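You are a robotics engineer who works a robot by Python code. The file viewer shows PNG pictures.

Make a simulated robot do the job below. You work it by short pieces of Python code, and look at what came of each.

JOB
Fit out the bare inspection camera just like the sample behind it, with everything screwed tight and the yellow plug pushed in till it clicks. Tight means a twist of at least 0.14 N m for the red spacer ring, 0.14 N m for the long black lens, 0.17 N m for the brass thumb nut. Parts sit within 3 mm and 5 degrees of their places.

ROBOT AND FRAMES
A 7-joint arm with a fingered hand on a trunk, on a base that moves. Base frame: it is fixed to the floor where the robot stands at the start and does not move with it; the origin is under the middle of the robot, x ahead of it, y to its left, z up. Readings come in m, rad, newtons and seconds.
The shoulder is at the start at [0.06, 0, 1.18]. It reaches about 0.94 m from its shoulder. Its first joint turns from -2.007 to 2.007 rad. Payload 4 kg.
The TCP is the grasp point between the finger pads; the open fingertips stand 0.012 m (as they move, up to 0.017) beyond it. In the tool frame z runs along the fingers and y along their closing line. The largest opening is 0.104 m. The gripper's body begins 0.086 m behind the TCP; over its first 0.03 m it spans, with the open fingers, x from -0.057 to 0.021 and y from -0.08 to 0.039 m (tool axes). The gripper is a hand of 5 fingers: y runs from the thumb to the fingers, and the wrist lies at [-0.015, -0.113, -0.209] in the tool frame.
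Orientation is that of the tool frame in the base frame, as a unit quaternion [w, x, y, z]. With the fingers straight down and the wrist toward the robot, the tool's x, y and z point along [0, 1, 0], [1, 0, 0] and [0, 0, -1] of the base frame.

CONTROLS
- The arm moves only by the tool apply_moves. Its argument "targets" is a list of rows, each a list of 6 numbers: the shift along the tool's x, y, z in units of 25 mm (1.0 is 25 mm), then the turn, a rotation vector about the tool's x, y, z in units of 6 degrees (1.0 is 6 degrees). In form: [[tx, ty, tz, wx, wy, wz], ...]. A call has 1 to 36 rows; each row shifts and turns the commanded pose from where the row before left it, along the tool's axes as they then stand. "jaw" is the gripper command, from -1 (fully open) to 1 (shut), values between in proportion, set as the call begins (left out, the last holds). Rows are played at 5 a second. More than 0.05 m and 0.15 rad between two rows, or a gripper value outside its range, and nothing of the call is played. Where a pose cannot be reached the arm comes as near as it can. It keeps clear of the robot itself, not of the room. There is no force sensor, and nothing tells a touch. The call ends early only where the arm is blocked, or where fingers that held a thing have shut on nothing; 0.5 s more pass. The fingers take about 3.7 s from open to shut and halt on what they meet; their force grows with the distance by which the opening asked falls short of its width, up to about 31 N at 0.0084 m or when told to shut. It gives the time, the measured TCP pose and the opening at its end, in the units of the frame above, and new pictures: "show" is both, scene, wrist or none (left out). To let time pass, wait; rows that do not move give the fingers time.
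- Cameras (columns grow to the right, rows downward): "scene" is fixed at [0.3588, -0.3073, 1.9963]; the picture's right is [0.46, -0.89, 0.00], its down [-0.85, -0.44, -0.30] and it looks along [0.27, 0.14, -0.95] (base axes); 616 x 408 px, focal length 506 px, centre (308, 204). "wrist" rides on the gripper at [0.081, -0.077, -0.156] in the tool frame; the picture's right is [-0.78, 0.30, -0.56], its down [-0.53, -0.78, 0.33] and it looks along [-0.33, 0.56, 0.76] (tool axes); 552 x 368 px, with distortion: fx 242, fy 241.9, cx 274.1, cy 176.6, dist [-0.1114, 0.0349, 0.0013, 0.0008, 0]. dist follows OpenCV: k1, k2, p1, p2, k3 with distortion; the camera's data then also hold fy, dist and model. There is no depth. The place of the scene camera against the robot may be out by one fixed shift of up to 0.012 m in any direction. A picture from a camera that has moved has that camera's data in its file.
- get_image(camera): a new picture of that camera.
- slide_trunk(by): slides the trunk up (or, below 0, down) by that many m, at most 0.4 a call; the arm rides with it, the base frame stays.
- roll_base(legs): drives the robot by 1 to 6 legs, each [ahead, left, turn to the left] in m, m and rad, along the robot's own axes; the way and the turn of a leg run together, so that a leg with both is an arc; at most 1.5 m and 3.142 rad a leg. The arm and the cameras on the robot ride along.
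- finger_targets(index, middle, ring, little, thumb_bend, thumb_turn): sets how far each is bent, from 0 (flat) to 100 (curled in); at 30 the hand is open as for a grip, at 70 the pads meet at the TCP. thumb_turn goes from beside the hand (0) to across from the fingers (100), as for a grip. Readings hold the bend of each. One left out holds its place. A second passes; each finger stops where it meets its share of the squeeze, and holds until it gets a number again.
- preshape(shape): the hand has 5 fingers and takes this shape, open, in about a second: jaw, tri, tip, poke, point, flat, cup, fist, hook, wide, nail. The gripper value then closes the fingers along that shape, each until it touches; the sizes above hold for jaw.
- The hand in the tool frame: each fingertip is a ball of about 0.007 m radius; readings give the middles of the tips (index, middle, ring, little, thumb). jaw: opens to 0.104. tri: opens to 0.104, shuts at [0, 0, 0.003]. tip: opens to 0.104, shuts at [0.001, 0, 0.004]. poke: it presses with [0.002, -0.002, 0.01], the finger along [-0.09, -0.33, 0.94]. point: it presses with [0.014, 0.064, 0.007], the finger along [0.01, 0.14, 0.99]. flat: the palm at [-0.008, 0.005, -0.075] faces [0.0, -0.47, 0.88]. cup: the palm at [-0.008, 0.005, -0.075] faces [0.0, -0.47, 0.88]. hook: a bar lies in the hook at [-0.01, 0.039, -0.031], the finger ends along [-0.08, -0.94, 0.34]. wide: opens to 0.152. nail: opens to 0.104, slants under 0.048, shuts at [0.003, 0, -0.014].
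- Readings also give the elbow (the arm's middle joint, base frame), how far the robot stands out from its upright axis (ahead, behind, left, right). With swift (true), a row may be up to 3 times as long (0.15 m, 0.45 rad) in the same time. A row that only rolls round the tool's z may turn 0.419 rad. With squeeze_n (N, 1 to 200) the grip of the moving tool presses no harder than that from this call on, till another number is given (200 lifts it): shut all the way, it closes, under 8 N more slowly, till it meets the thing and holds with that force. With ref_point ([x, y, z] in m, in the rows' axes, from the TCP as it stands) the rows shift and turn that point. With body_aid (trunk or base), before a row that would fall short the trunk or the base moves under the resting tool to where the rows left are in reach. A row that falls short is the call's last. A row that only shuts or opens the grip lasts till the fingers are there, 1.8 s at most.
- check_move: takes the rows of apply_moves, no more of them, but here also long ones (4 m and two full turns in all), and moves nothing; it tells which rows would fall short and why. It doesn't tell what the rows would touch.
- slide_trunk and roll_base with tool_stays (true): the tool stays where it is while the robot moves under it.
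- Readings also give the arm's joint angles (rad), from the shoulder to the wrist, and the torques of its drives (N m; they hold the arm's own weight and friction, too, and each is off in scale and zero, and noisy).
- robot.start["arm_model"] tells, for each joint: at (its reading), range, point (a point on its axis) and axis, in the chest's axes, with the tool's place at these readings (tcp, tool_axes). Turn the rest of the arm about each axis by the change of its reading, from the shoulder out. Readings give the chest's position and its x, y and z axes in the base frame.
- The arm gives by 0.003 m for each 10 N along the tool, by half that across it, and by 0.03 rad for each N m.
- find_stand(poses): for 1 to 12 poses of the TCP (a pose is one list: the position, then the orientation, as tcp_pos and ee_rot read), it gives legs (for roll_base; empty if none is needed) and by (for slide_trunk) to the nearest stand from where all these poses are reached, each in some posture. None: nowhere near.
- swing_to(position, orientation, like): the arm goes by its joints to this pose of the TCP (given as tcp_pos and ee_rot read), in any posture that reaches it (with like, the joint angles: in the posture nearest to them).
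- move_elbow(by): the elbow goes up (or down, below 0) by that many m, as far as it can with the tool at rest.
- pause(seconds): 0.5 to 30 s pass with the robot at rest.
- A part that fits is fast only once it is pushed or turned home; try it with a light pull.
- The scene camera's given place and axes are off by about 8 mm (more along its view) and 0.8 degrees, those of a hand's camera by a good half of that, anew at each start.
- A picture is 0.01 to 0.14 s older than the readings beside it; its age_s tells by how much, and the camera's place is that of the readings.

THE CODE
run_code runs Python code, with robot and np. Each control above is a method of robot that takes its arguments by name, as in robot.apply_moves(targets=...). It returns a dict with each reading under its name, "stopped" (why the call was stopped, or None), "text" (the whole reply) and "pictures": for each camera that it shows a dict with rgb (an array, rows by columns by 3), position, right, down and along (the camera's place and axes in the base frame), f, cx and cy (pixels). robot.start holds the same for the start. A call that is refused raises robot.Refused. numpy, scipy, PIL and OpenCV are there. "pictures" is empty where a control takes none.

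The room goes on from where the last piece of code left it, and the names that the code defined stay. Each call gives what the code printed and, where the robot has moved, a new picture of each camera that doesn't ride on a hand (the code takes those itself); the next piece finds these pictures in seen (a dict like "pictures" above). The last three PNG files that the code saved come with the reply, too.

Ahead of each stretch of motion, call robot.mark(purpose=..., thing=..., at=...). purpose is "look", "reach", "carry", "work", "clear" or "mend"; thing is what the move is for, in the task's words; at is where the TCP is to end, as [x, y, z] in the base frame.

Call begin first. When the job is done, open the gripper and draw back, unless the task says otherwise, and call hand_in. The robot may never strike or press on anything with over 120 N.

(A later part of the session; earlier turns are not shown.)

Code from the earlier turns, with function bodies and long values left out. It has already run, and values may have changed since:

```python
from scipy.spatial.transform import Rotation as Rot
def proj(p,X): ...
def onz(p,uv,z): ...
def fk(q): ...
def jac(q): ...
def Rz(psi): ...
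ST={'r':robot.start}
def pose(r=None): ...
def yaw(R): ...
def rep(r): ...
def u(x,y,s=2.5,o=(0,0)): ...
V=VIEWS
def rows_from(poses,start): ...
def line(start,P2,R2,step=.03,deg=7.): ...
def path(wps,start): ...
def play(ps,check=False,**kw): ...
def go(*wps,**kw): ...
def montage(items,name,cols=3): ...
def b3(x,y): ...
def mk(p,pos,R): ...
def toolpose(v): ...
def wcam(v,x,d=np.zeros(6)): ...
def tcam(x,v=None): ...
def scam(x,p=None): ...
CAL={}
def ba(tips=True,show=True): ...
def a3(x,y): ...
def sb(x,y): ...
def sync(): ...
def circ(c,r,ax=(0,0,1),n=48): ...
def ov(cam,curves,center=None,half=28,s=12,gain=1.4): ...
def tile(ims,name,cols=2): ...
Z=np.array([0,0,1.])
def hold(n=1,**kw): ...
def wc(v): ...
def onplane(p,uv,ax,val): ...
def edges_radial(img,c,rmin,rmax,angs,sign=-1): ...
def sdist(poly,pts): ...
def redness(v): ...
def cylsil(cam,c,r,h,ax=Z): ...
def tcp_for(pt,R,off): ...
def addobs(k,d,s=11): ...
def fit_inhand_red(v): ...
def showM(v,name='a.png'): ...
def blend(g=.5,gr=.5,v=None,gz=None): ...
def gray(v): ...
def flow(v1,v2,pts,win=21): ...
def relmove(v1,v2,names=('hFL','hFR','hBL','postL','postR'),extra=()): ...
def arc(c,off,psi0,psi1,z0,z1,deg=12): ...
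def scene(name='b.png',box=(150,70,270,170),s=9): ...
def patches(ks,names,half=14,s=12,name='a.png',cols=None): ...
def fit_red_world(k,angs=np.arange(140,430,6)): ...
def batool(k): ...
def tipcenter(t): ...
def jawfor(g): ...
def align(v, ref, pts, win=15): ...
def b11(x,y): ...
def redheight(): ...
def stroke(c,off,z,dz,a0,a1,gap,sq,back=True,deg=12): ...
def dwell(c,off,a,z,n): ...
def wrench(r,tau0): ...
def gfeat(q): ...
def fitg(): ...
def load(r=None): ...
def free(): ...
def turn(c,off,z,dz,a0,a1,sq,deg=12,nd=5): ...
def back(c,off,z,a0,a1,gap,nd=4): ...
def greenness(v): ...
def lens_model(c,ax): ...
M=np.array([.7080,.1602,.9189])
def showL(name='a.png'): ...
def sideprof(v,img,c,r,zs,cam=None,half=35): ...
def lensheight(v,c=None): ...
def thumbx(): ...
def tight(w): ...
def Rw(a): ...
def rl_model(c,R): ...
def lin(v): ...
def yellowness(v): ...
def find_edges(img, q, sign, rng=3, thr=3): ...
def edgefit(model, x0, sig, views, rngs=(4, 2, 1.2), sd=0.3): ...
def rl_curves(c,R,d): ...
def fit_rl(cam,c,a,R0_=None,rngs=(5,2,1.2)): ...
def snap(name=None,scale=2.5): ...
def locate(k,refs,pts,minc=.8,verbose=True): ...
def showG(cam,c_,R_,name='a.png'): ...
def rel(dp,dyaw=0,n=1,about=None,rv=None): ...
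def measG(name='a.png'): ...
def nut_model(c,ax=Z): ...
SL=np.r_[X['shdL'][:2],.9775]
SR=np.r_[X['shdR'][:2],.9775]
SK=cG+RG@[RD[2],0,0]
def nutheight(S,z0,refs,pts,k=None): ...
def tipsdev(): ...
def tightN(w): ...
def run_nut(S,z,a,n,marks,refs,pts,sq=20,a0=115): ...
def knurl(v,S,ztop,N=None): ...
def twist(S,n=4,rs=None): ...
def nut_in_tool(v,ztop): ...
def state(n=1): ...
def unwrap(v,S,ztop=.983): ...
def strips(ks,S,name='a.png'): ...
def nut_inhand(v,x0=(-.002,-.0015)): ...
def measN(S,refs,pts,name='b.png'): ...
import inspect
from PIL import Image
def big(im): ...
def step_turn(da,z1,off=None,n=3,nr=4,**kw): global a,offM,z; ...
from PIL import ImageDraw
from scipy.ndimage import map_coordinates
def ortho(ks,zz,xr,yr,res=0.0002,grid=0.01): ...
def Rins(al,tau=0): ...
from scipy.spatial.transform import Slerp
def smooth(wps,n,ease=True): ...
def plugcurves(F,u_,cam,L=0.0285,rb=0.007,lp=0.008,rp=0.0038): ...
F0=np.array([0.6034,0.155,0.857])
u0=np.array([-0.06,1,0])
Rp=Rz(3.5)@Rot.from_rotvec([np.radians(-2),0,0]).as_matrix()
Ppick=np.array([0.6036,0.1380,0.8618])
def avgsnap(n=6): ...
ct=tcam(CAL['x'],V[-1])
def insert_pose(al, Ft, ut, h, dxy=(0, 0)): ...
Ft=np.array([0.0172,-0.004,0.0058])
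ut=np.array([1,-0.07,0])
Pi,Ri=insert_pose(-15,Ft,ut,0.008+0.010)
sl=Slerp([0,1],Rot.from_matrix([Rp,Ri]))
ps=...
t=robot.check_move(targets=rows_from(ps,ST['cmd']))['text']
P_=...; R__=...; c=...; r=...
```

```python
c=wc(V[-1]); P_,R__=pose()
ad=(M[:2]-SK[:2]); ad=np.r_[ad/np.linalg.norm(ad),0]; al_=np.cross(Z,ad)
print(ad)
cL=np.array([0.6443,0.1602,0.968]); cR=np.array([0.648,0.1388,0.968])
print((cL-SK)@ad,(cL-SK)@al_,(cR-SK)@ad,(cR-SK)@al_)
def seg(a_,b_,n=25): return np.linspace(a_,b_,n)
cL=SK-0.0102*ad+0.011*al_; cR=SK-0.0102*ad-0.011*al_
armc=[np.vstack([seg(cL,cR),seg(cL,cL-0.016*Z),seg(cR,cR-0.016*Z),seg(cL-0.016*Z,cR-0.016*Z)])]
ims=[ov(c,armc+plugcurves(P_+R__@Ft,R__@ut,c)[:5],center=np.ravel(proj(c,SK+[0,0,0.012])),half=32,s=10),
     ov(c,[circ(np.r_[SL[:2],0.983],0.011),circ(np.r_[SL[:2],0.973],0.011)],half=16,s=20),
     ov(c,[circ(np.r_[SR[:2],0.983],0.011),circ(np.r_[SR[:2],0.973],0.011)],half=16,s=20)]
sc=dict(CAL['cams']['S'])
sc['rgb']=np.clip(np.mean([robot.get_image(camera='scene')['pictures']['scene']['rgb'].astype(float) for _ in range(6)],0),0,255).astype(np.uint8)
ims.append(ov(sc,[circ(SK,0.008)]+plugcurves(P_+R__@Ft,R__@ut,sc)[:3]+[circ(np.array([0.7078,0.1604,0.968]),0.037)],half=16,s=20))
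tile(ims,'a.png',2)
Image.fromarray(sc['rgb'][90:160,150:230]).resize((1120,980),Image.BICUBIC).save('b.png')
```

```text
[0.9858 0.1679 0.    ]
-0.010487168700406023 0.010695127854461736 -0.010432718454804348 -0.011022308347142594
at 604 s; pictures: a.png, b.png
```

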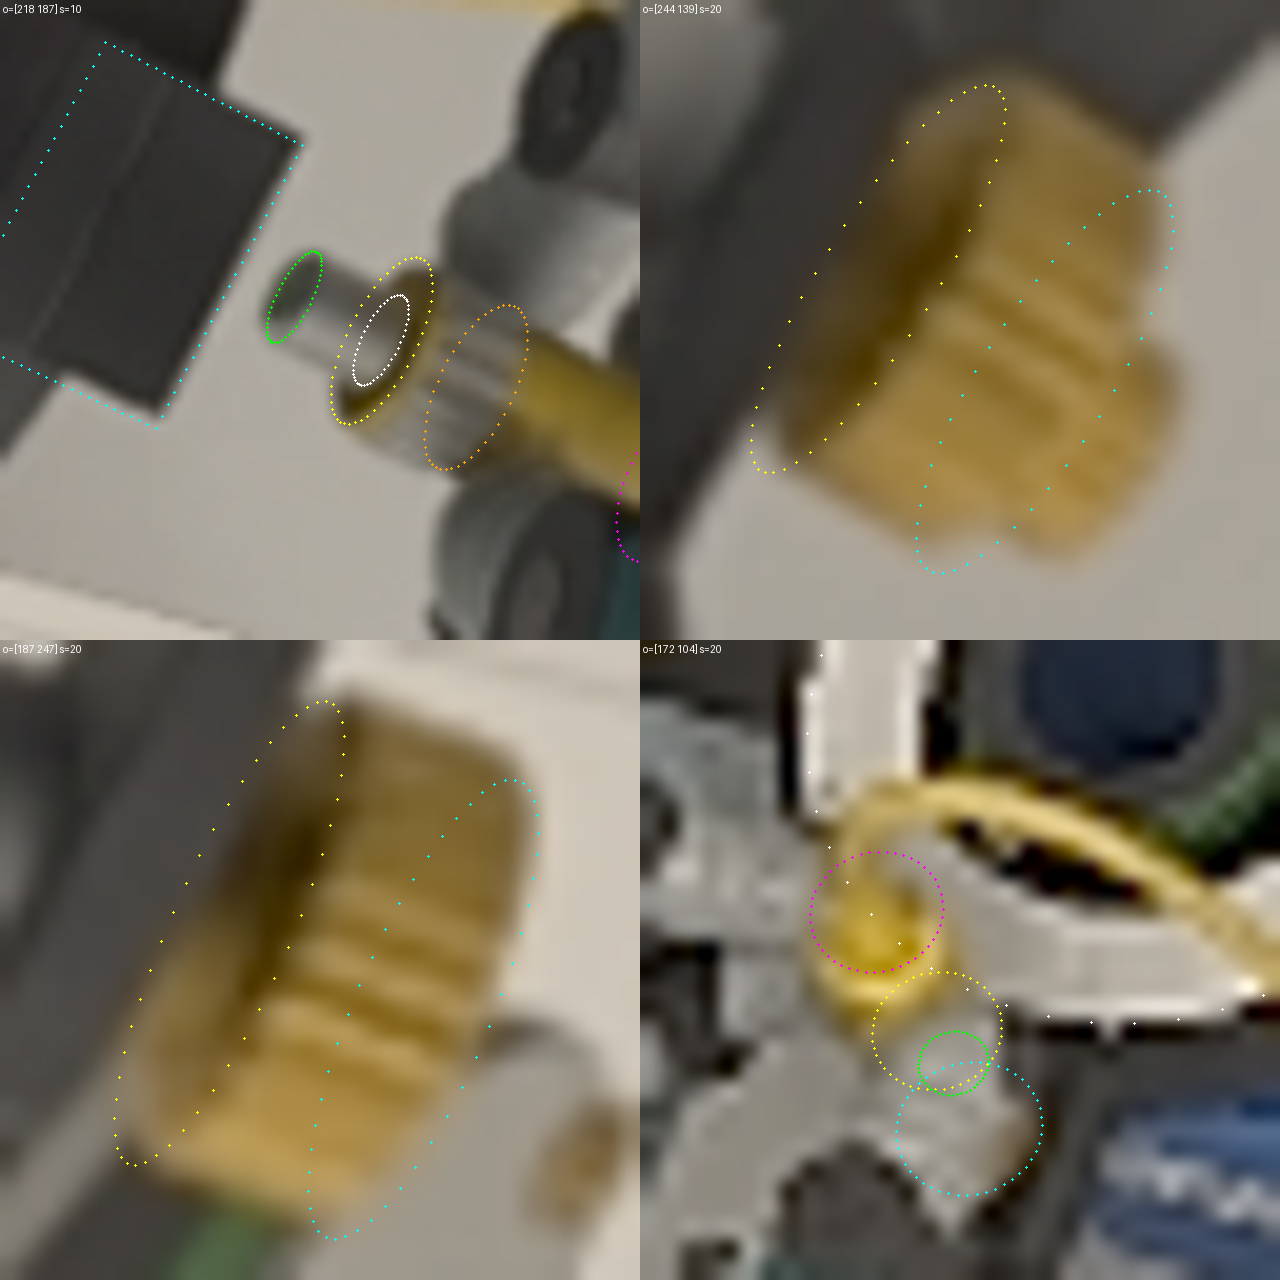

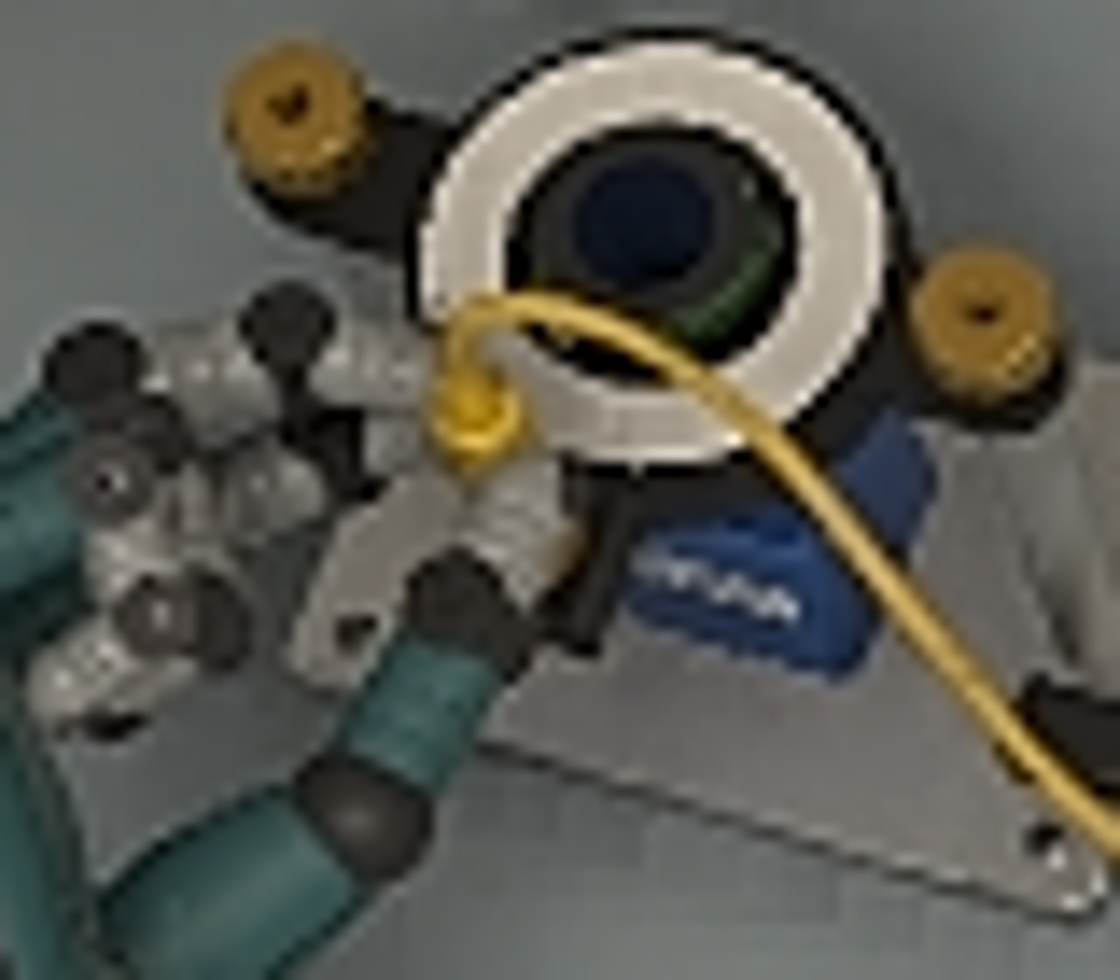

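```python
from scipy.optimize import least_squares
def findedge(img,p,nrm,rng=1.6,sign=0):
    t=np.arange(-rng-0.5,rng+0.51,0.1)
    pr=map_coordinates(img,[p[1]+t*nrm[1],p[0]+t*nrm[0]],order=3)
    g=np.gradient(pr,t); gg=np.abs(g) if sign==0 else g*sign
    gg[:5]=-1e9; gg[-5:]=-1e9
    i=np.argmax(gg)
    return (t[i],gg[i]) if 5<i<len(t)-6 else (np.nan,0)
def frame(F,u_,cam):
    u_=u_/np.linalg.norm(u_); d=F-np.array(cam['position']); n_=np.cross(u_,d); n_/=np.linalg.norm(n_); m_=np.cross(u_,n_)
    if m_@d>0: m_=-m_
    return u_,n_,m_   # m_ toward the camera
def arcpts(C_,r_,n_,m_,a0,a1,k=9):
    t=np.radians(np.linspace(a0,a1,k)); return C_+r_*(np.outer(np.cos(t),m_)+np.outer(np.sin(t),n_))
def offsets(cam,img,pts,rng=1.6,sign=0):
    p=proj(cam,pts); tg=np.gradient(p,axis=0); nr=np.c_[tg[:,1],-tg[:,0]]; nr/=np.linalg.norm(nr,axis=1)[:,None]
    o=np.array([findedge(img,p[i],nr[i],rng,sign) for i in range(len(p))])
    return p,nr,o
v=V[-1]; c=wc(v); P_,R__=pose()
G=(v['rgb'].astype(float)/255)**2.2; Gl=G.mean(2); Gb=G[...,2]; Gy=(G[...,0]-G[...,2])
# socket arm edges
for nm,pts in (('top',seg(cL*.9+cR*.1,cL*.1+cR*.9,9)),('L',seg(cL-0.001*Z,cL-0.005*Z,5)),('R',seg(cR-0.001*Z,cR-0.006*Z,5))):
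    p,nr,o=offsets(c,Gl,pts); print(nm,np.round(nr[2],2),np.round(o[:,0],1))
F=P_+R__@Ft; u_,n_,m_=frame(F,R__@ut,c); print('n',n_,'m',m_)
rb,rp,lp,Lb=0.007,0.0038,0.008,0.0285
feats=[('pin+',Gl,seg(F+u_*0.003+n_*rp,F+u_*0.007+n_*rp,5)),('pin-',Gl,seg(F+u_*0.003-n_*rp,F+u_*0.007-n_*rp,5)),
 ('tipfar',Gl,arcpts(F+u_*lp,rp,n_,m_,120,240)),('tipnear',Gl,arcpts(F+u_*lp,rp,n_,m_,-50,50)),
 ('facefar+',Gb,arcpts(F,rb,n_,m_,90,135,5)),('facefar-',Gb,arcpts(F,rb,n_,m_,225,270,5)),
 ('col+',Gl,seg(F-u_*0.002+n_*rb,F-u_*0.008+n_*rb,5)),('col-',Gl,seg(F-u_*0.002-n_*rb,F-u_*0.008-n_*rb,5)),
 ('body+',Gy,seg(F-u_*0.012+n_*rb,F-u_*0.026+n_*rb,9)),('body-',Gy,seg(F-u_*0.012-n_*rb,F-u_*0.026-n_*rb,9)),
 ('colrear',Gy,arcpts(F-u_*0.009,rb,n_,m_,-60,60))]
for nm,img,pts in feats:
    p,nr,o=offsets(c,img,pts); print(nm,np.round(p[len(p)//2]),np.round(nr[len(p)//2],2),np.round(o[:,0],1))
# scene
Gs=(sc['rgb'].astype(float)/255)**2.2
def fitcirc(img,C_,r_,a0=0,a1=360,k=36,sign=0):
    t=np.radians(np.linspace(a0,a1,k)); rad=np.c_[np.cos(t),np.sin(t),0*t]
    p,nr,o=offsets(sc,img,C_+r_*rad,1.5,sign); ok=np.isfinite(o[:,0]); q_=p+nr*o[:,:1]
    X_=np.array([onz(sc,x,C_[2]) for x in q_[ok]])
    s=least_squares(lambda x:(np.linalg.norm(X_[:,:2]-x[:2],axis=1)-x[2])*1e3,np.r_[C_[:2],r_],loss='cauchy',f_scale=0.5)
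    return np.round((s.x-np.r_[C_[:2],0])*1e3,2),ok.sum()
print('ring',fitcirc(Gs.mean(2),np.array([0.7078,0.1604,0.968]),0.037))
print('nutL',fitcirc(Gs[...,0]-Gs[...,2],np.r_[SL[:2],0.979],0.011))
print('nutR',fitcirc(Gs[...,0]-Gs[...,2],np.r_[SR[:2],0.979],0.011))
Yy=(sc['rgb'][...,0].astype(float)+sc['rgb'][...,1])/2-sc['rgb'][...,2]
print(np.round(Yy[110:127,177:191]).astype(int))
print('rear model px',proj(sc,F-u_*Lb),'relief',proj(sc,F-u_*0.037),'F',F)
```

```text
top [0.89 0.46] [0.1 0.  0.1 0.2 0.2 0.1 0.1 0.2 0.2]
L [-0.46  0.89] [-1.1 -1.3 -1.2 -1.2 -1.2]
R [-0.42  0.91] [-0.8 -0.8 -0.8 -0.9 -0.9]
n [ 0.1335 -0.9911 -0.0003] m [-0.9911 -0.1335  0.0008]
pin+ [248. 222.] [-0.44  0.9 ] [0.4 0.4 0.4 0.4 0.3]
pin- [252. 213.] [-0.45  0.89] [-0.2 -0.3 -0.2 -0.2 -0.3]
tipfar [245. 216.] [-0.89 -0.45] [0.7 0.9 1.1 1.3 1.1 1.2 1.  0.7 0.4]
tipnear [249. 217.] [0.9  0.45] [ 0.5  0.   0.  -0.1 -0.1 -0.2 -0.1 -0.1 -0.2]
facefar+ [251. 227.] [-0.97  0.24] [0.2 0.1 0.1 0.1 0.2]
facefar- [258. 213.] [-0.4  -0.92] [-0.2 -0.3 -0.3 -0.3 -0.2]
col+ [257. 231.] [ 0.43 -0.9 ] [-1.  -1.2 -1.2 -1.2 -0.9]
col- [265. 215.] [ 0.46 -0.89] [-0.5 -0.2 -0.2 -0.4 -0.4]
body+ [271. 238.] [ 0.43 -0.91] [-1.2  nan -1.4  nan  nan  nan  nan  0.   0.4]
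body- [279. 222.] [ 0.45 -0.89] [ 0.5 -0.8 -0.9 -1.1 -0.4 -0.9 -1.1  nan -0.8]
colrear [269. 227.] [0.9  0.43] [ 0.9 -1.  -1.4 -0.3 -0.3 -1.2  nan -0.1 -0.2]
ring (array([-0.46,  0.85, 36.97]), np.int64(36))
nutL (array([0.25, 1.34, 9.68]), np.int64(26))
nutR (array([ 0.81,  2.02, 10.82]), np.int64(36))
[[  4   6   0  14  19  25  33  43  48  21  40  50  28  22]
 [  4   5   0  14  24  39  60  76  84  90  92  90  84  73]
 [  6   6   9  15  33  58  81  87  86  85  88  92  92  92]
 [  9   8  10  18  42  70  78  64  52  46  48   2  56  68]
 [ 10  10  11  20  46  72  68  44  26  22  20  20  22  30]
 [ 11  10  12  22  49  75  70  47  29  20  16  14  11   0]
 [ 11  10  12  25  55  84  89  71  51  35  22  16  13  12]
 [ 10  10  14  30  64  98 109  98  82  62  38  21  16  14]
 [  8  10  16  39  76 108 122 119 109  89  56  27  18  16]
 [  8   9  17  43  82 114 128 128 122 106  70  36  20  16]
 [  8   8  14  38  78 112 128 131 126 107  75  42  23  17]
 [  8   8  10  28  62  98 119 120 107  86  60  37  21  16]
 [  8   8   9  16  38  70  92  92  74  51  34  24  16  12]
 [  6   8   9  12  22  42  58  54  39  26  18  15  12   9]
 [  6  10  10  10  16  24  32  28  20  16  14  12  10   7]
 [ 10  11  12  12  12  15  17  16  14  13  12  12  10   7]
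 [ 12  12  13  12  12  12  13  12  13  14  13  12  10  10]]
rear model px [[183.3596 117.1251]] relief [[182.4279 115.2915]] F [0.6594 0.1528 0.9857]
at 604 s; pictures: none, as the robot has not moved
```

```python
robot.mark(purpose="work",thing="yellow plug",at=[0.6535,0.1567,0.986])
dW=np.array([-0.00185,-0.0011,-0.001])      # true plug minus model, socket frame
Pc,Rc=ST['cmd']
Pt=Pc+np.array([0.0019,0.0011,-0.006])
r=play(smooth([(Pt,Rc)],4))
def plugstate(name='a.png'):
    snap(); avgsnap(5)
    v=V[-1]; c=wc(v); P_,R__=pose()
    G=(v['rgb'].astype(float)/255)**2.2; Gl=G.mean(2); Gb=G[...,2]; Gy=(G[...,0]-G[...,2])
    F=P_+R__@Ft; u_,n_,m_=frame(F,R__@ut,c)
    out={}
    for nm,img,pts in (('top',Gl,seg(cL*.95+cR*.05,cL*.8+cR*.2,5)),('L',Gl,seg(cL-0.001*Z,cL-0.005*Z,5)),('R',Gl,seg(cR-0.001*Z,cR-0.006*Z,5)),
       ('pin+',Gl,seg(F+u_*0.002+n_*rp,F+u_*0.005+n_*rp,5)),('pin-',Gl,seg(F+u_*0.002-n_*rp,F+u_*0.005-n_*rp,5)),
       ('col+',Gl,seg(F-u_*0.008+n_*rb,F-u_*0.002+n_*rb,5)),('body-',Gy,seg(F-u_*0.026-n_*rb,F-u_*0.012-n_*rb,9)),('colrear',Gy,arcpts(F-u_*0.009,rb,n_,m_,-60,60))):
        p,nr,o=offsets(c,img,pts,2.2); out[nm]=round(float(np.nanmedian(o[:,0])),2)
    print('  ',out)
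    print('   face-socket mm (kinematic)',np.round((F+dW-SK)*1e3,1),'tips',np.round(np.array(ST['r']['fingertips'])[[0,1,4]].ravel()*1e3,1))
    tile([ov(c,armc+plugcurves(F,u_,c)[:5],center=np.ravel(proj(c,SK+[0,0,0.014])),half=36,s=12)],name,1)
plugstate()
def tauavg(n=3):
    ts=[ST['r']['joint torques']]
    for _ in range(n-1):
        ST['r']=robot.pause(seconds=0.5); ts.append(ST['r']['joint torques'])
    return np.mean(ts,0)
TAU0=tauavg(4); print(TAU0)
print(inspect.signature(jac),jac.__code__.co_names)
```

```text
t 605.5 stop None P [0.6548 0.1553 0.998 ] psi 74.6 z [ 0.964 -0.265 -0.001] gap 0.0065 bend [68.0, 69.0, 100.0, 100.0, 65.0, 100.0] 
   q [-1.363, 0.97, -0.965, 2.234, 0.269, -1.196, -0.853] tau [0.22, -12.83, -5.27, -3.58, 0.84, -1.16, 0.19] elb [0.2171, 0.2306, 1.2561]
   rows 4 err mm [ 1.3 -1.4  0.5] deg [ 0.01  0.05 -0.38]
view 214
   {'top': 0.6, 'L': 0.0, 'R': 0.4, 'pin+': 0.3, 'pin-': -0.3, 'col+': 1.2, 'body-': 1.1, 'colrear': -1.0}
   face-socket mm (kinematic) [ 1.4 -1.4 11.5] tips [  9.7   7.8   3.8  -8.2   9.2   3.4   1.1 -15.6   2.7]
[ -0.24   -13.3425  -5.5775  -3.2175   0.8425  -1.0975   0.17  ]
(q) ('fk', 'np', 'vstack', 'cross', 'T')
at 607 s; pictures: scene, a.png
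```

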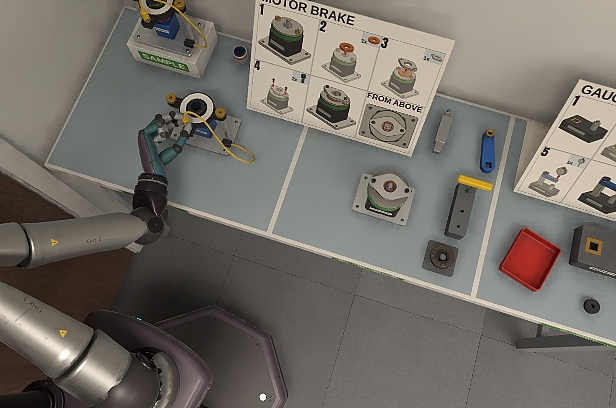

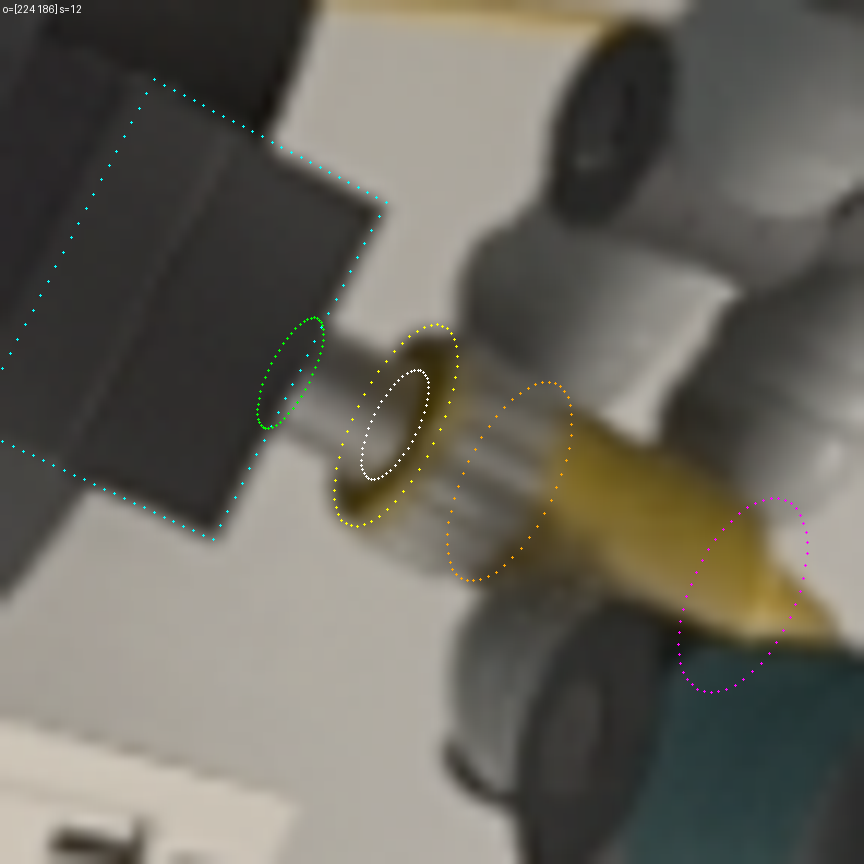

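```python
def force(n=2):
    t=tauavg(n); J_=jac(np.array(ST['r']['joint angles']))
    w=1/np.array([0.5,0.5,0.35,0.35,0.07,0.07,0.035])
    f=np.linalg.lstsq(J_[:3].T*w[:,None],(t-TAU0)*w,rcond=None)[0]
    print('   hand exerts',np.round(f,1),'dtau',np.round(t-TAU0,2)); return f
Pc,Rc=ST['cmd']
P1=Pc+np.array([-0.0012,0.0005,0])
r=play([(P1+[0,0,-0.0008],Rc),(P1+[0,0,-0.002],Rc),(P1+[0,0,-0.0033],Rc),(P1+[0,0,-0.0046],Rc),(P1+[0,0,-0.006],Rc)])
force(); plugstate()
```

```text
t 608.6 stop None P [0.654  0.1571 0.9915] psi 74.7 z [ 0.965 -0.264 -0.001] gap 0.006 bend [69.0, 68.0, 100.0, 100.0, 65.0, 100.0] 
   q [-1.361, 0.988, -0.949, 2.231, 0.29, -1.203, -0.855] tau [-0.86, -12.25, -4.26, -3.02, 0.57, -0.62, 0.24] elb [0.2218, 0.2327, 1.2542]
   rows 5 err mm [ 1.7 -0.1 -0. ] deg [ 0.09  0.03 -0.29]
   hand exerts [ 0.3  2.2 -2.3] dtau [-0.48  0.87  1.18  0.2  -0.36  0.46  0.09]
view 215
   {'top': -0.1, 'L': 0.9, 'R': 1.3, 'pin+': 0.7, 'pin-': 0.4, 'col+': 0.8, 'body-': 1.65, 'colrear': -0.4}
   face-socket mm (kinematic) [0.6 0.6 4.9] tips [  8.9   7.2   4.   -8.2   9.2   3.4  -0.6 -14.6   3.1]
at 609 s; pictures: scene, a.png
```

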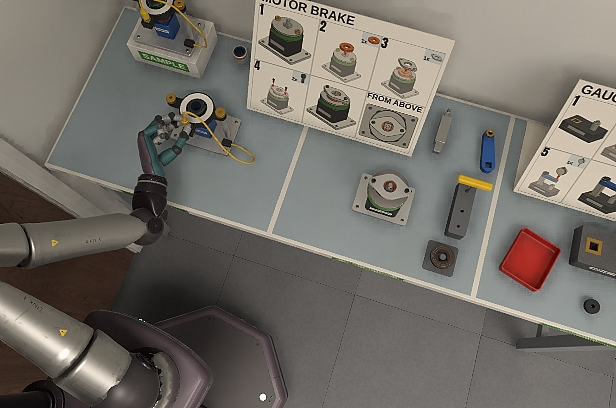

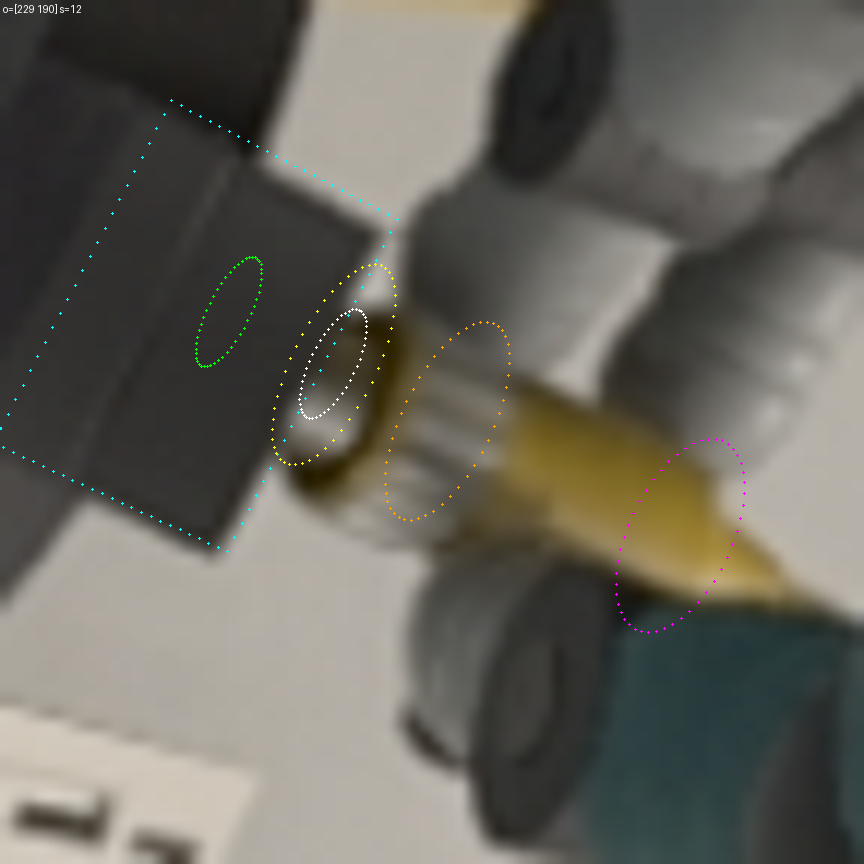

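```python
def rect(k,gain=1.6,res=0.00008,h=(-0.012,0.05),w=0.02,arm=True):
    # picture on the vertical plane through the socket axis that faces the camera
    v=V[k]; c=wc(v); d=SK-np.array(c['position']); d[2]=0; d/=np.linalg.norm(d); lf=np.cross(Z,d)
    Gl=((v['rgb'].astype(float)/255)**2.2).mean(2)
    sh=np.zeros(2)
    if arm:
        A_=[];b_=[]
        for pts in (seg(cL*.95+cR*.05,cL*.85+cR*.15,4),seg(cL*.15+cR*.85,cL*.05+cR*.95,4),seg(cL-0.001*Z,cL-0.005*Z,5),seg(cR-0.001*Z,cR-0.005*Z,5)):
            p,nr,o=offsets(c,Gl,pts,2.2)
            if np.isfinite(o[:,0]).sum()>1: A_.append(nr[1]); b_.append(np.nanmedian(o[:,0]))
        sh=np.linalg.lstsq(np.array(A_),np.array(b_),rcond=None)[0]
    ls=np.arange(w,-w,-res); hs=np.arange(h[1],h[0],-res); LL,HH=np.meshgrid(ls,hs)
    p=proj(c,SK+np.outer(LL.ravel(),lf)+np.outer(HH.ravel(),Z))+sh
    im=np.stack([map_coordinates(v['rgb'][...,i].astype(float),[p[:,1],p[:,0]],order=3) for i in range(3)],-1).reshape(LL.shape+(3,))
    im=Image.fromarray(np.clip(im*gain,0,255).astype(np.uint8)); dr=ImageDraw.Draw(im)
    for hh in np.arange(0,h[1],0.002):
        y=(h[1]-hh)/res
        for l in (-0.007,0,0.007): x=(w-l)/res; dr.line([x-1,y,x+1,y],fill='red'); dr.line([x,y-1,x,y+1],fill='red')
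        if round(hh*1e3)%4==0: dr.text((2,y-5),'%d'%round(hh*1e3),fill='cyan')
    dr.text((30,2),'view %d'%k,fill='cyan')
    return im
tile([rect(k) for k in (213,214,215)],'a.png',3)
```

```text
at 609 s; pictures: a.png
```

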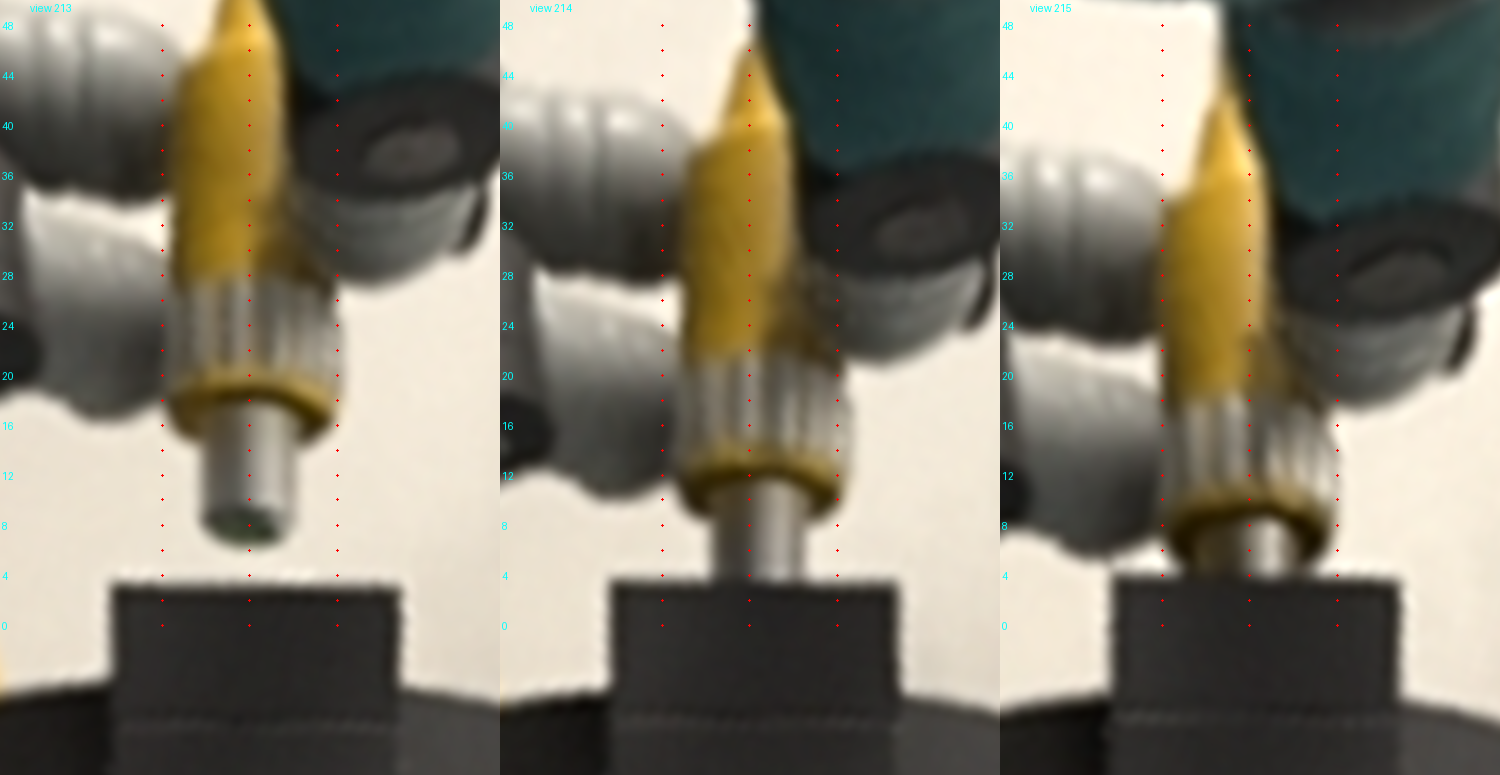

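```python
Pc,Rc=ST['cmd']
d_=np.array([-0.0003,-0.0014,-0.003])
r=play([(Pc+d_*s,Rc) for s in (0.35,0.7,1)])
force(); plugstate('b.png')
tile([rect(k) for k in (214,215,len(V)-1)],'a.png',3)
```

```text
t 610.1 stop None P [0.6536 0.1562 0.9889] psi 74.7 z [ 0.965 -0.264  0.   ] gap 0.006 bend [69.0, 68.0, 100.0, 100.0, 65.0, 100.0] 
   q [-1.358, 0.995, -0.944, 2.231, 0.295, -1.21, -0.853] tau [0.29, -11.28, -2.91, -1.59, 0.2, 0.05, 0.43] elb [0.2227, 0.2364, 1.2499]
   rows 3 err mm [1.6 0.4 0.4] deg [ 0.08 -0.05 -0.29]
   hand exerts [-0.6  5.1 -5.8] dtau [ 0.16  1.78  2.33  1.6  -0.71  1.22  0.25]
view 216
   {'top': -0.8, 'L': 0.4, 'R': 0.8, 'pin+': 1.9, 'pin-': -0.5, 'col+': 1.5, 'body-': 1.5, 'colrear': 1.1}
   face-socket mm (kinematic) [ 0.1 -0.8  2.3] tips [  8.9   7.2   4.   -8.4   8.6   4.2   0.  -15.1   2.9]
at 611 s; pictures: scene, b.png, a.png
```

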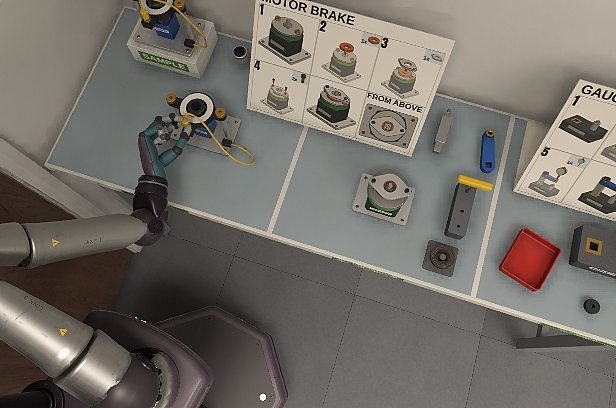

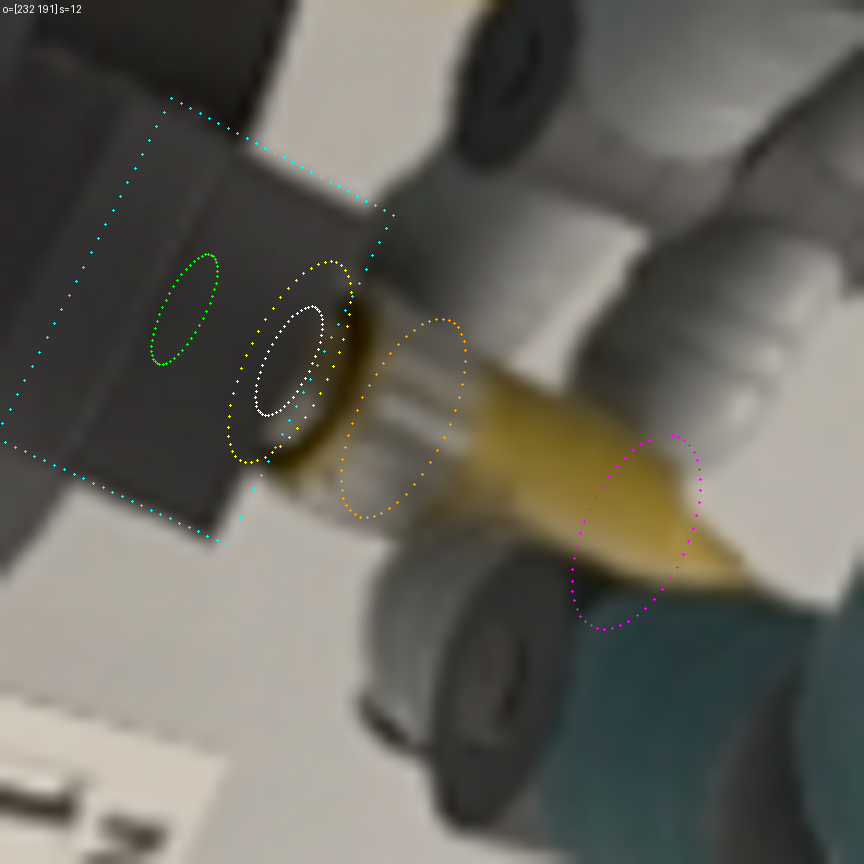

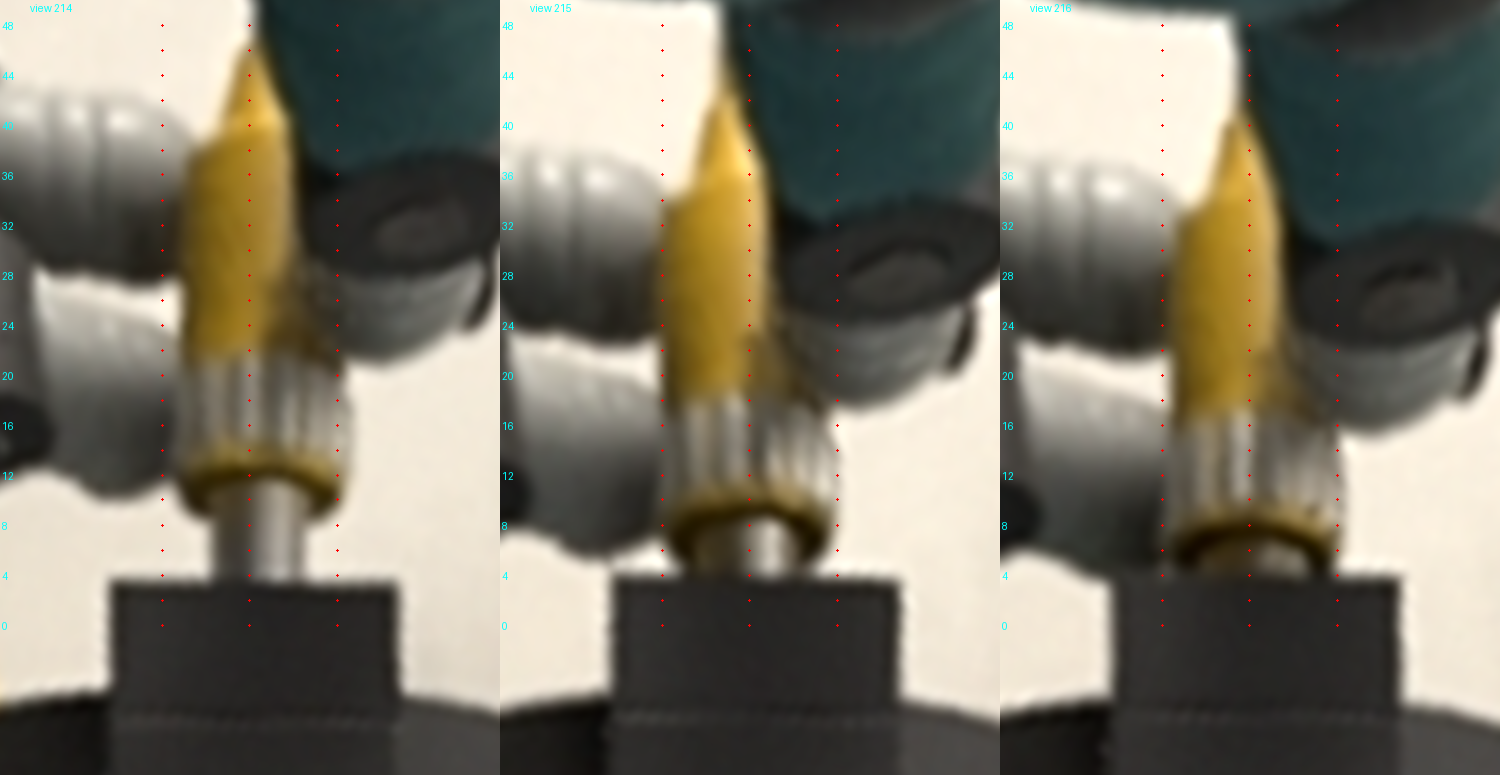

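```python
q=np.array(ST['r']['joint angles']); J_=jac(q); print(np.round(J_,3))
o=fk(q); print([np.round(x,3) for x in o])
print(ST['r']['chest position'])
dt=np.array([0.16,1.78,2.33,1.6,-0.71,1.22,0.25])
print(J_[:3].T@np.array([-0.6,5.1,-5.8]))
print(J_[:3].T@np.array([0,0,-6.]))
w=1/np.array([0.5,0.5,0.35,0.35,0.07,0.07,0.035])
print(np.linalg.lstsq(J_.T*w[:,None],dt*w,rcond=None)[0])
```

```text
[[-0.235 -0.02   0.188 -0.451 -0.177 -0.06   0.002]
 [-0.277 -0.02   0.246 -0.027 -0.104 -0.018  0.004]
 [-0.    -0.032 -0.192 -0.172  0.037 -0.227 -0.038]
 [ 0.001 -0.704  0.376  0.116  0.08   0.746  0.628]
 [ 0.     0.71   0.373  0.889 -0.452  0.618 -0.777]
 [-1.    -0.     0.848 -0.442 -0.888 -0.247 -0.047]]
[array([ 0.337, -0.235, -0.028]), array([[-0.263,  0.963,  0.06 ],
       [-0.155,  0.02 , -0.988],
       [-0.952, -0.269,  0.144]]), array([[ 0.059, -0.   , -0.1  ],
       [ 0.059, -0.   ,  0.   ],
       [ 0.099,  0.039,  0.089],
       [ 0.191,  0.13 ,  0.297],
       [ 0.199,  0.079,  0.198],
       [ 0.219, -0.028, -0.014],
       [ 0.263, -0.083, -0.017]]), array([[ 0.001,  0.   , -1.   ],
       [-0.704,  0.71 , -0.   ],
       [ 0.376,  0.373,  0.848],
       [ 0.116,  0.889, -0.442],
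       [ 0.08 , -0.452, -0.888],
       [ 0.746,  0.618, -0.247],
       [ 0.628, -0.777, -0.047]])]
[0.1012, -0.0483, 1.0589]
[-1.2728  0.0938  2.2541  1.1342 -0.636   1.2617  0.2392]
[ 0.0016  0.191   1.1498  1.0345 -0.2207  1.3638  0.2289]
[ -0.5183  -4.0237 -23.6342  -3.5583  -2.1269   1.1549]
at 611 s; pictures: none, as the robot has not moved
```

```python
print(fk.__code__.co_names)
q0=np.array(robot.start['arm_model']['at'])
q=np.array(ST['r']['joint angles']); J_=jac(q)
print(fk(q)[0]+ST['r']['chest position'])
for dt in ([-0.48,0.87,1.18,0.2,-0.36,0.46,0.09],[0.16,1.78,2.33,1.6,-0.71,1.22,0.25]):
    dt=np.array(dt); f=np.linalg.lstsq(J_[:3].T*w[:,None],dt*w,rcond=None)[0]; print(f,np.round(dt-J_[:3].T@f,2))
```

```text
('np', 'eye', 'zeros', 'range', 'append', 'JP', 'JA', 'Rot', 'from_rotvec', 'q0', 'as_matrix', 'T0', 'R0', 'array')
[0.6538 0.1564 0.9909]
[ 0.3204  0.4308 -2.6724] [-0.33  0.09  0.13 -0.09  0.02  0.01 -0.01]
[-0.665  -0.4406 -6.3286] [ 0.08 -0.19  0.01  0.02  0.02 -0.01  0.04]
at 611 s; pictures: none, as the robot has not moved
```

```python
Pc,Rc=ST['cmd']
d_=np.array([0.0002,0.0002,-0.004])
r=play([(Pc,Rc)]+[(Pc+d_*s,Rc) for s in (0.3,0.65,1)],jaw=1,squeeze_n=20)
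force(); plugstate('b.png')
tile([rect(k) for k in (215,216,len(V)-1)],'a.png',3)
```

```text
t 611.8 stop None P [0.6527 0.1556 0.9875] psi 74.7 z [ 0.965 -0.264  0.003] gap 0.0051 bend [69.0, 70.0, 100.0, 100.0, 65.0, 100.0] 
   q [-1.356, 1.002, -0.939, 2.231, 0.302, -1.216, -0.852] tau [0.52, -10.41, -2.13, -1.9, -0.24, 0.55, 0.56] elb [0.224, 0.2395, 1.2481]
   rows 4 err mm [ 0.5 -0.4  3. ] deg [ 0.06 -0.21 -0.29]
   hand exerts [ 1.1  0.1 -9.3] dtau [ 0.46  2.71  3.28  1.61 -1.09  1.73  0.38]
view 217
   {'top': 1.1, 'L': 0.1, 'R': 0.7, 'pin+': -0.1, 'pin-': -0.8, 'col+': 1.2, 'body-': 1.4, 'colrear': 0.1}
   face-socket mm (kinematic) [-0.6 -1.2  0.8] tips [  7.2   7.6   4.7  -7.6   8.2   2.7  -1.4 -13.8   2.7]
at 612 s; pictures: scene, b.png, a.png
```

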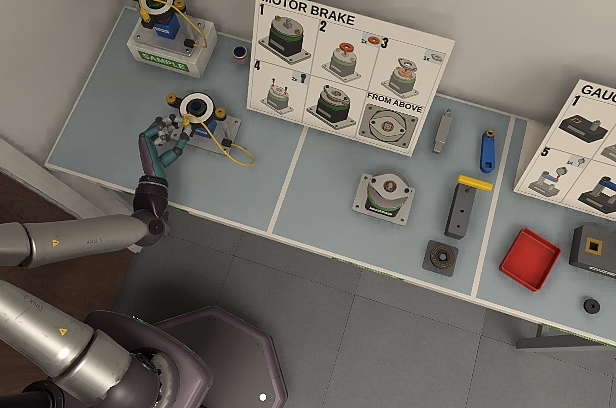

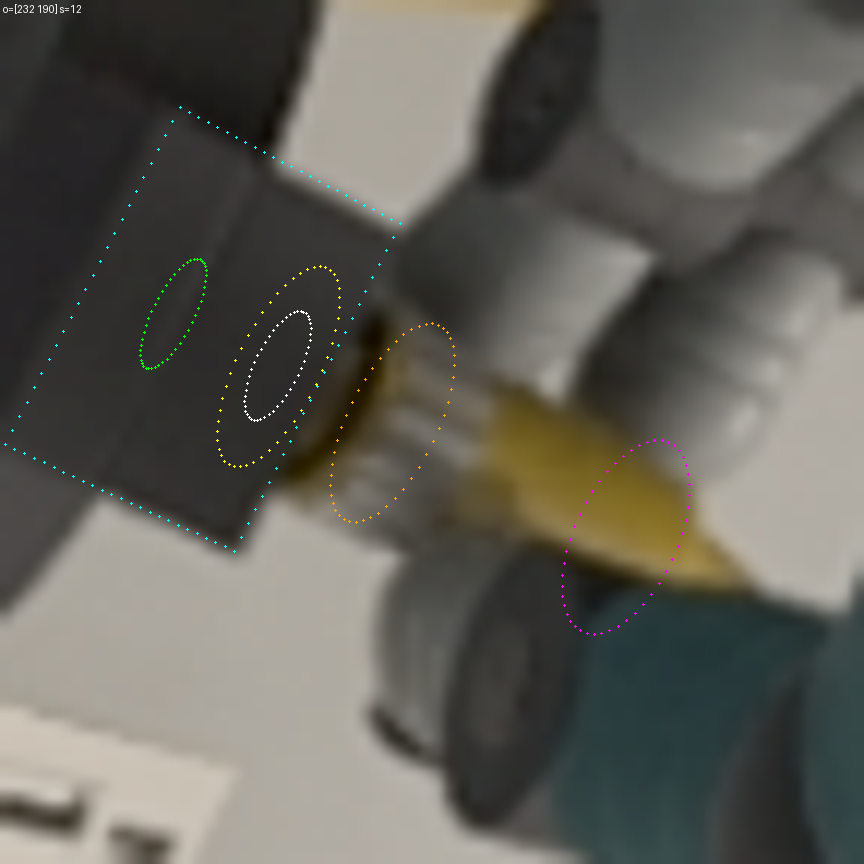

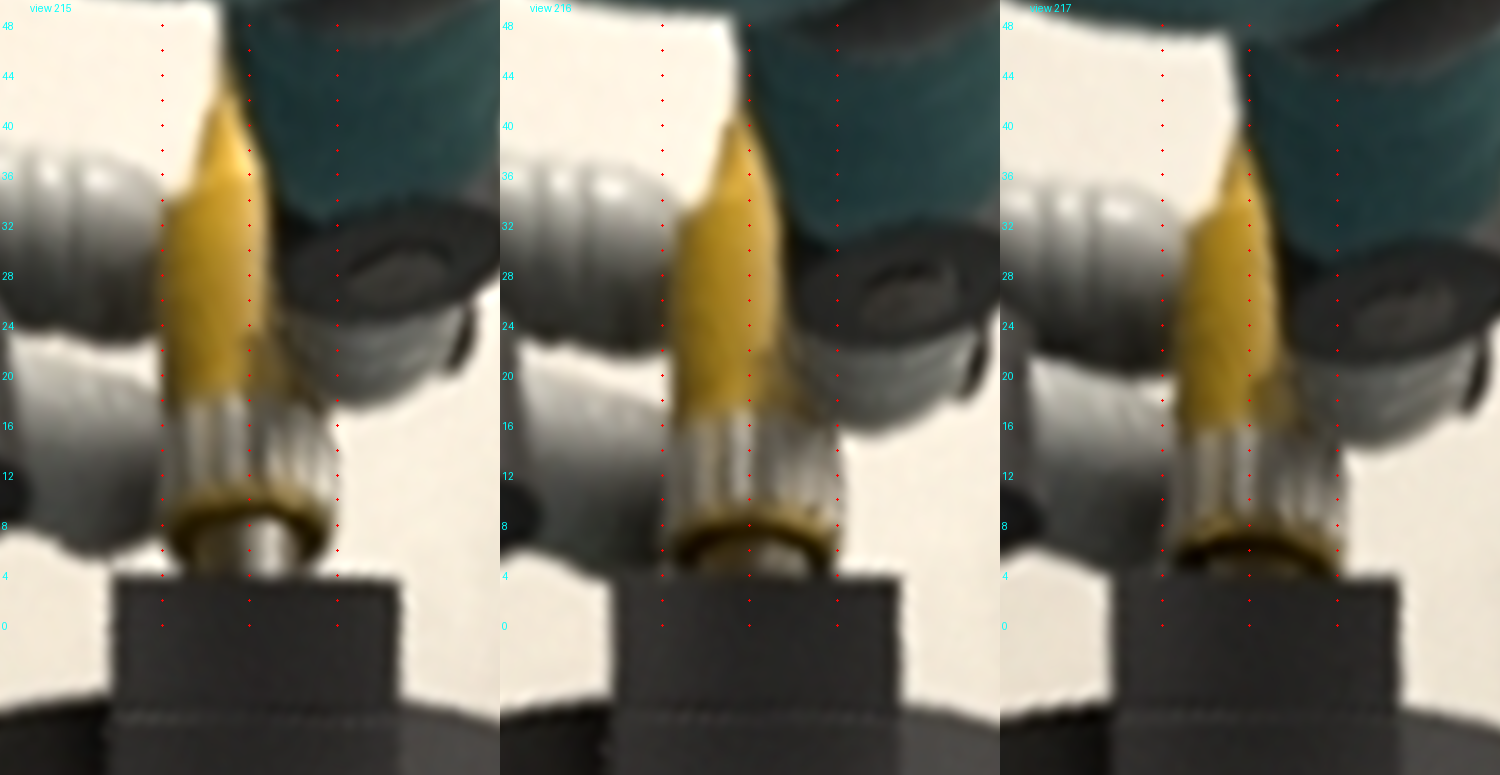

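```python
def scenecheck(hf,name='b.png'):
    sc['rgb']=np.clip(np.mean([robot.get_image(camera='scene')['pictures']['scene']['rgb'].astype(float) for _ in range(6)],0),0,255).astype(np.uint8)
    so=np.array([-0.0003,0.001,0])
    i1=ov(sc,[circ(SK+so,0.008),circ(SK+so+[0,0,hf+0.0285],0.007),circ(np.array([0.7078,0.1604,0.968])+so,0.037)],center=(186,122),half=14,s=22,gain=1.1)
    i2=ov(sc,[circ(SK+so,0.0001)],center=(186,122),half=14,s=22,gain=1.1)
    tile([i1,i2],name,2)
    print(proj(sc,SK+so+[0,0,hf+0.0285]))
scenecheck(0.0044)
```

```text
[[184.1072 121.2359]]
at 612 s; pictures: b.png
```

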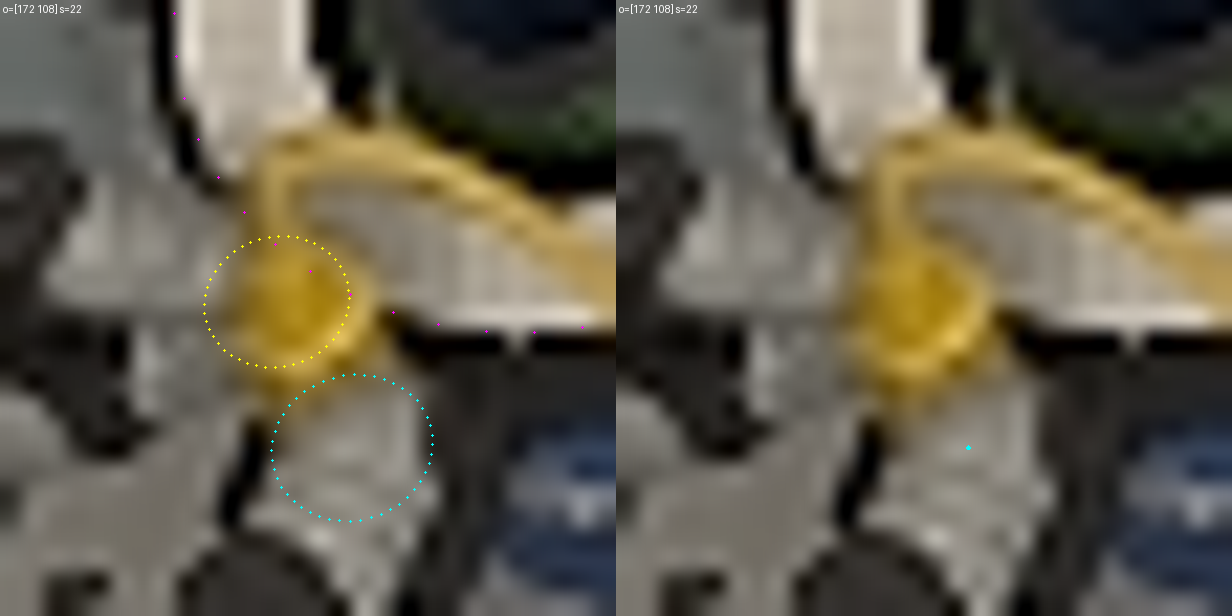

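```python
Pc,Rc=ST['cmd']
d_=np.array([-0.0002,0.0009,-0.0045])
r=play([(Pc+d_*s,Rc) for s in (0.1,0.4,0.7,1)],jaw=1,squeeze_n=24)
force(); plugstate('b.png')
tile([rect(k) for k in (216,217,len(V)-1)],'a.png',3)
```

```text
t 613.7 stop None P [0.6544 0.157  0.9841] psi 74.7 z [ 0.965 -0.264  0.006] gap 0.0042 bend [69.0, 70.0, 100.0, 100.0, 65.0, 100.0] 
   q [-1.353, 1.016, -0.93, 2.225, 0.316, -1.225, -0.853] tau [-0.66, -10.62, -1.97, -1.49, -0.38, 0.5, 0.54] elb [0.2242, 0.2405, 1.2414]
   rows 4 err mm [2.4 0.1 4.1] deg [ 0.2  -0.39 -0.3 ]
   hand exerts [ -0.8  -0.2 -13.2] dtau [ 0.31  4.13  4.9   2.85 -1.61  2.45  0.51]
view 218
   {'top': 0.1, 'L': 0.8, 'R': 0.9, 'pin+': -0.4, 'pin-': -0.35, 'col+': -0.25, 'body-': 1.3, 'colrear': -0.6}
   face-socket mm (kinematic) [0.4 0.  0.4] tips [ 14.4   6.1   4.3  -9.2   6.8   2.6   1.7 -14.9   3. ]
at 614 s; pictures: scene, b.png, a.png
```

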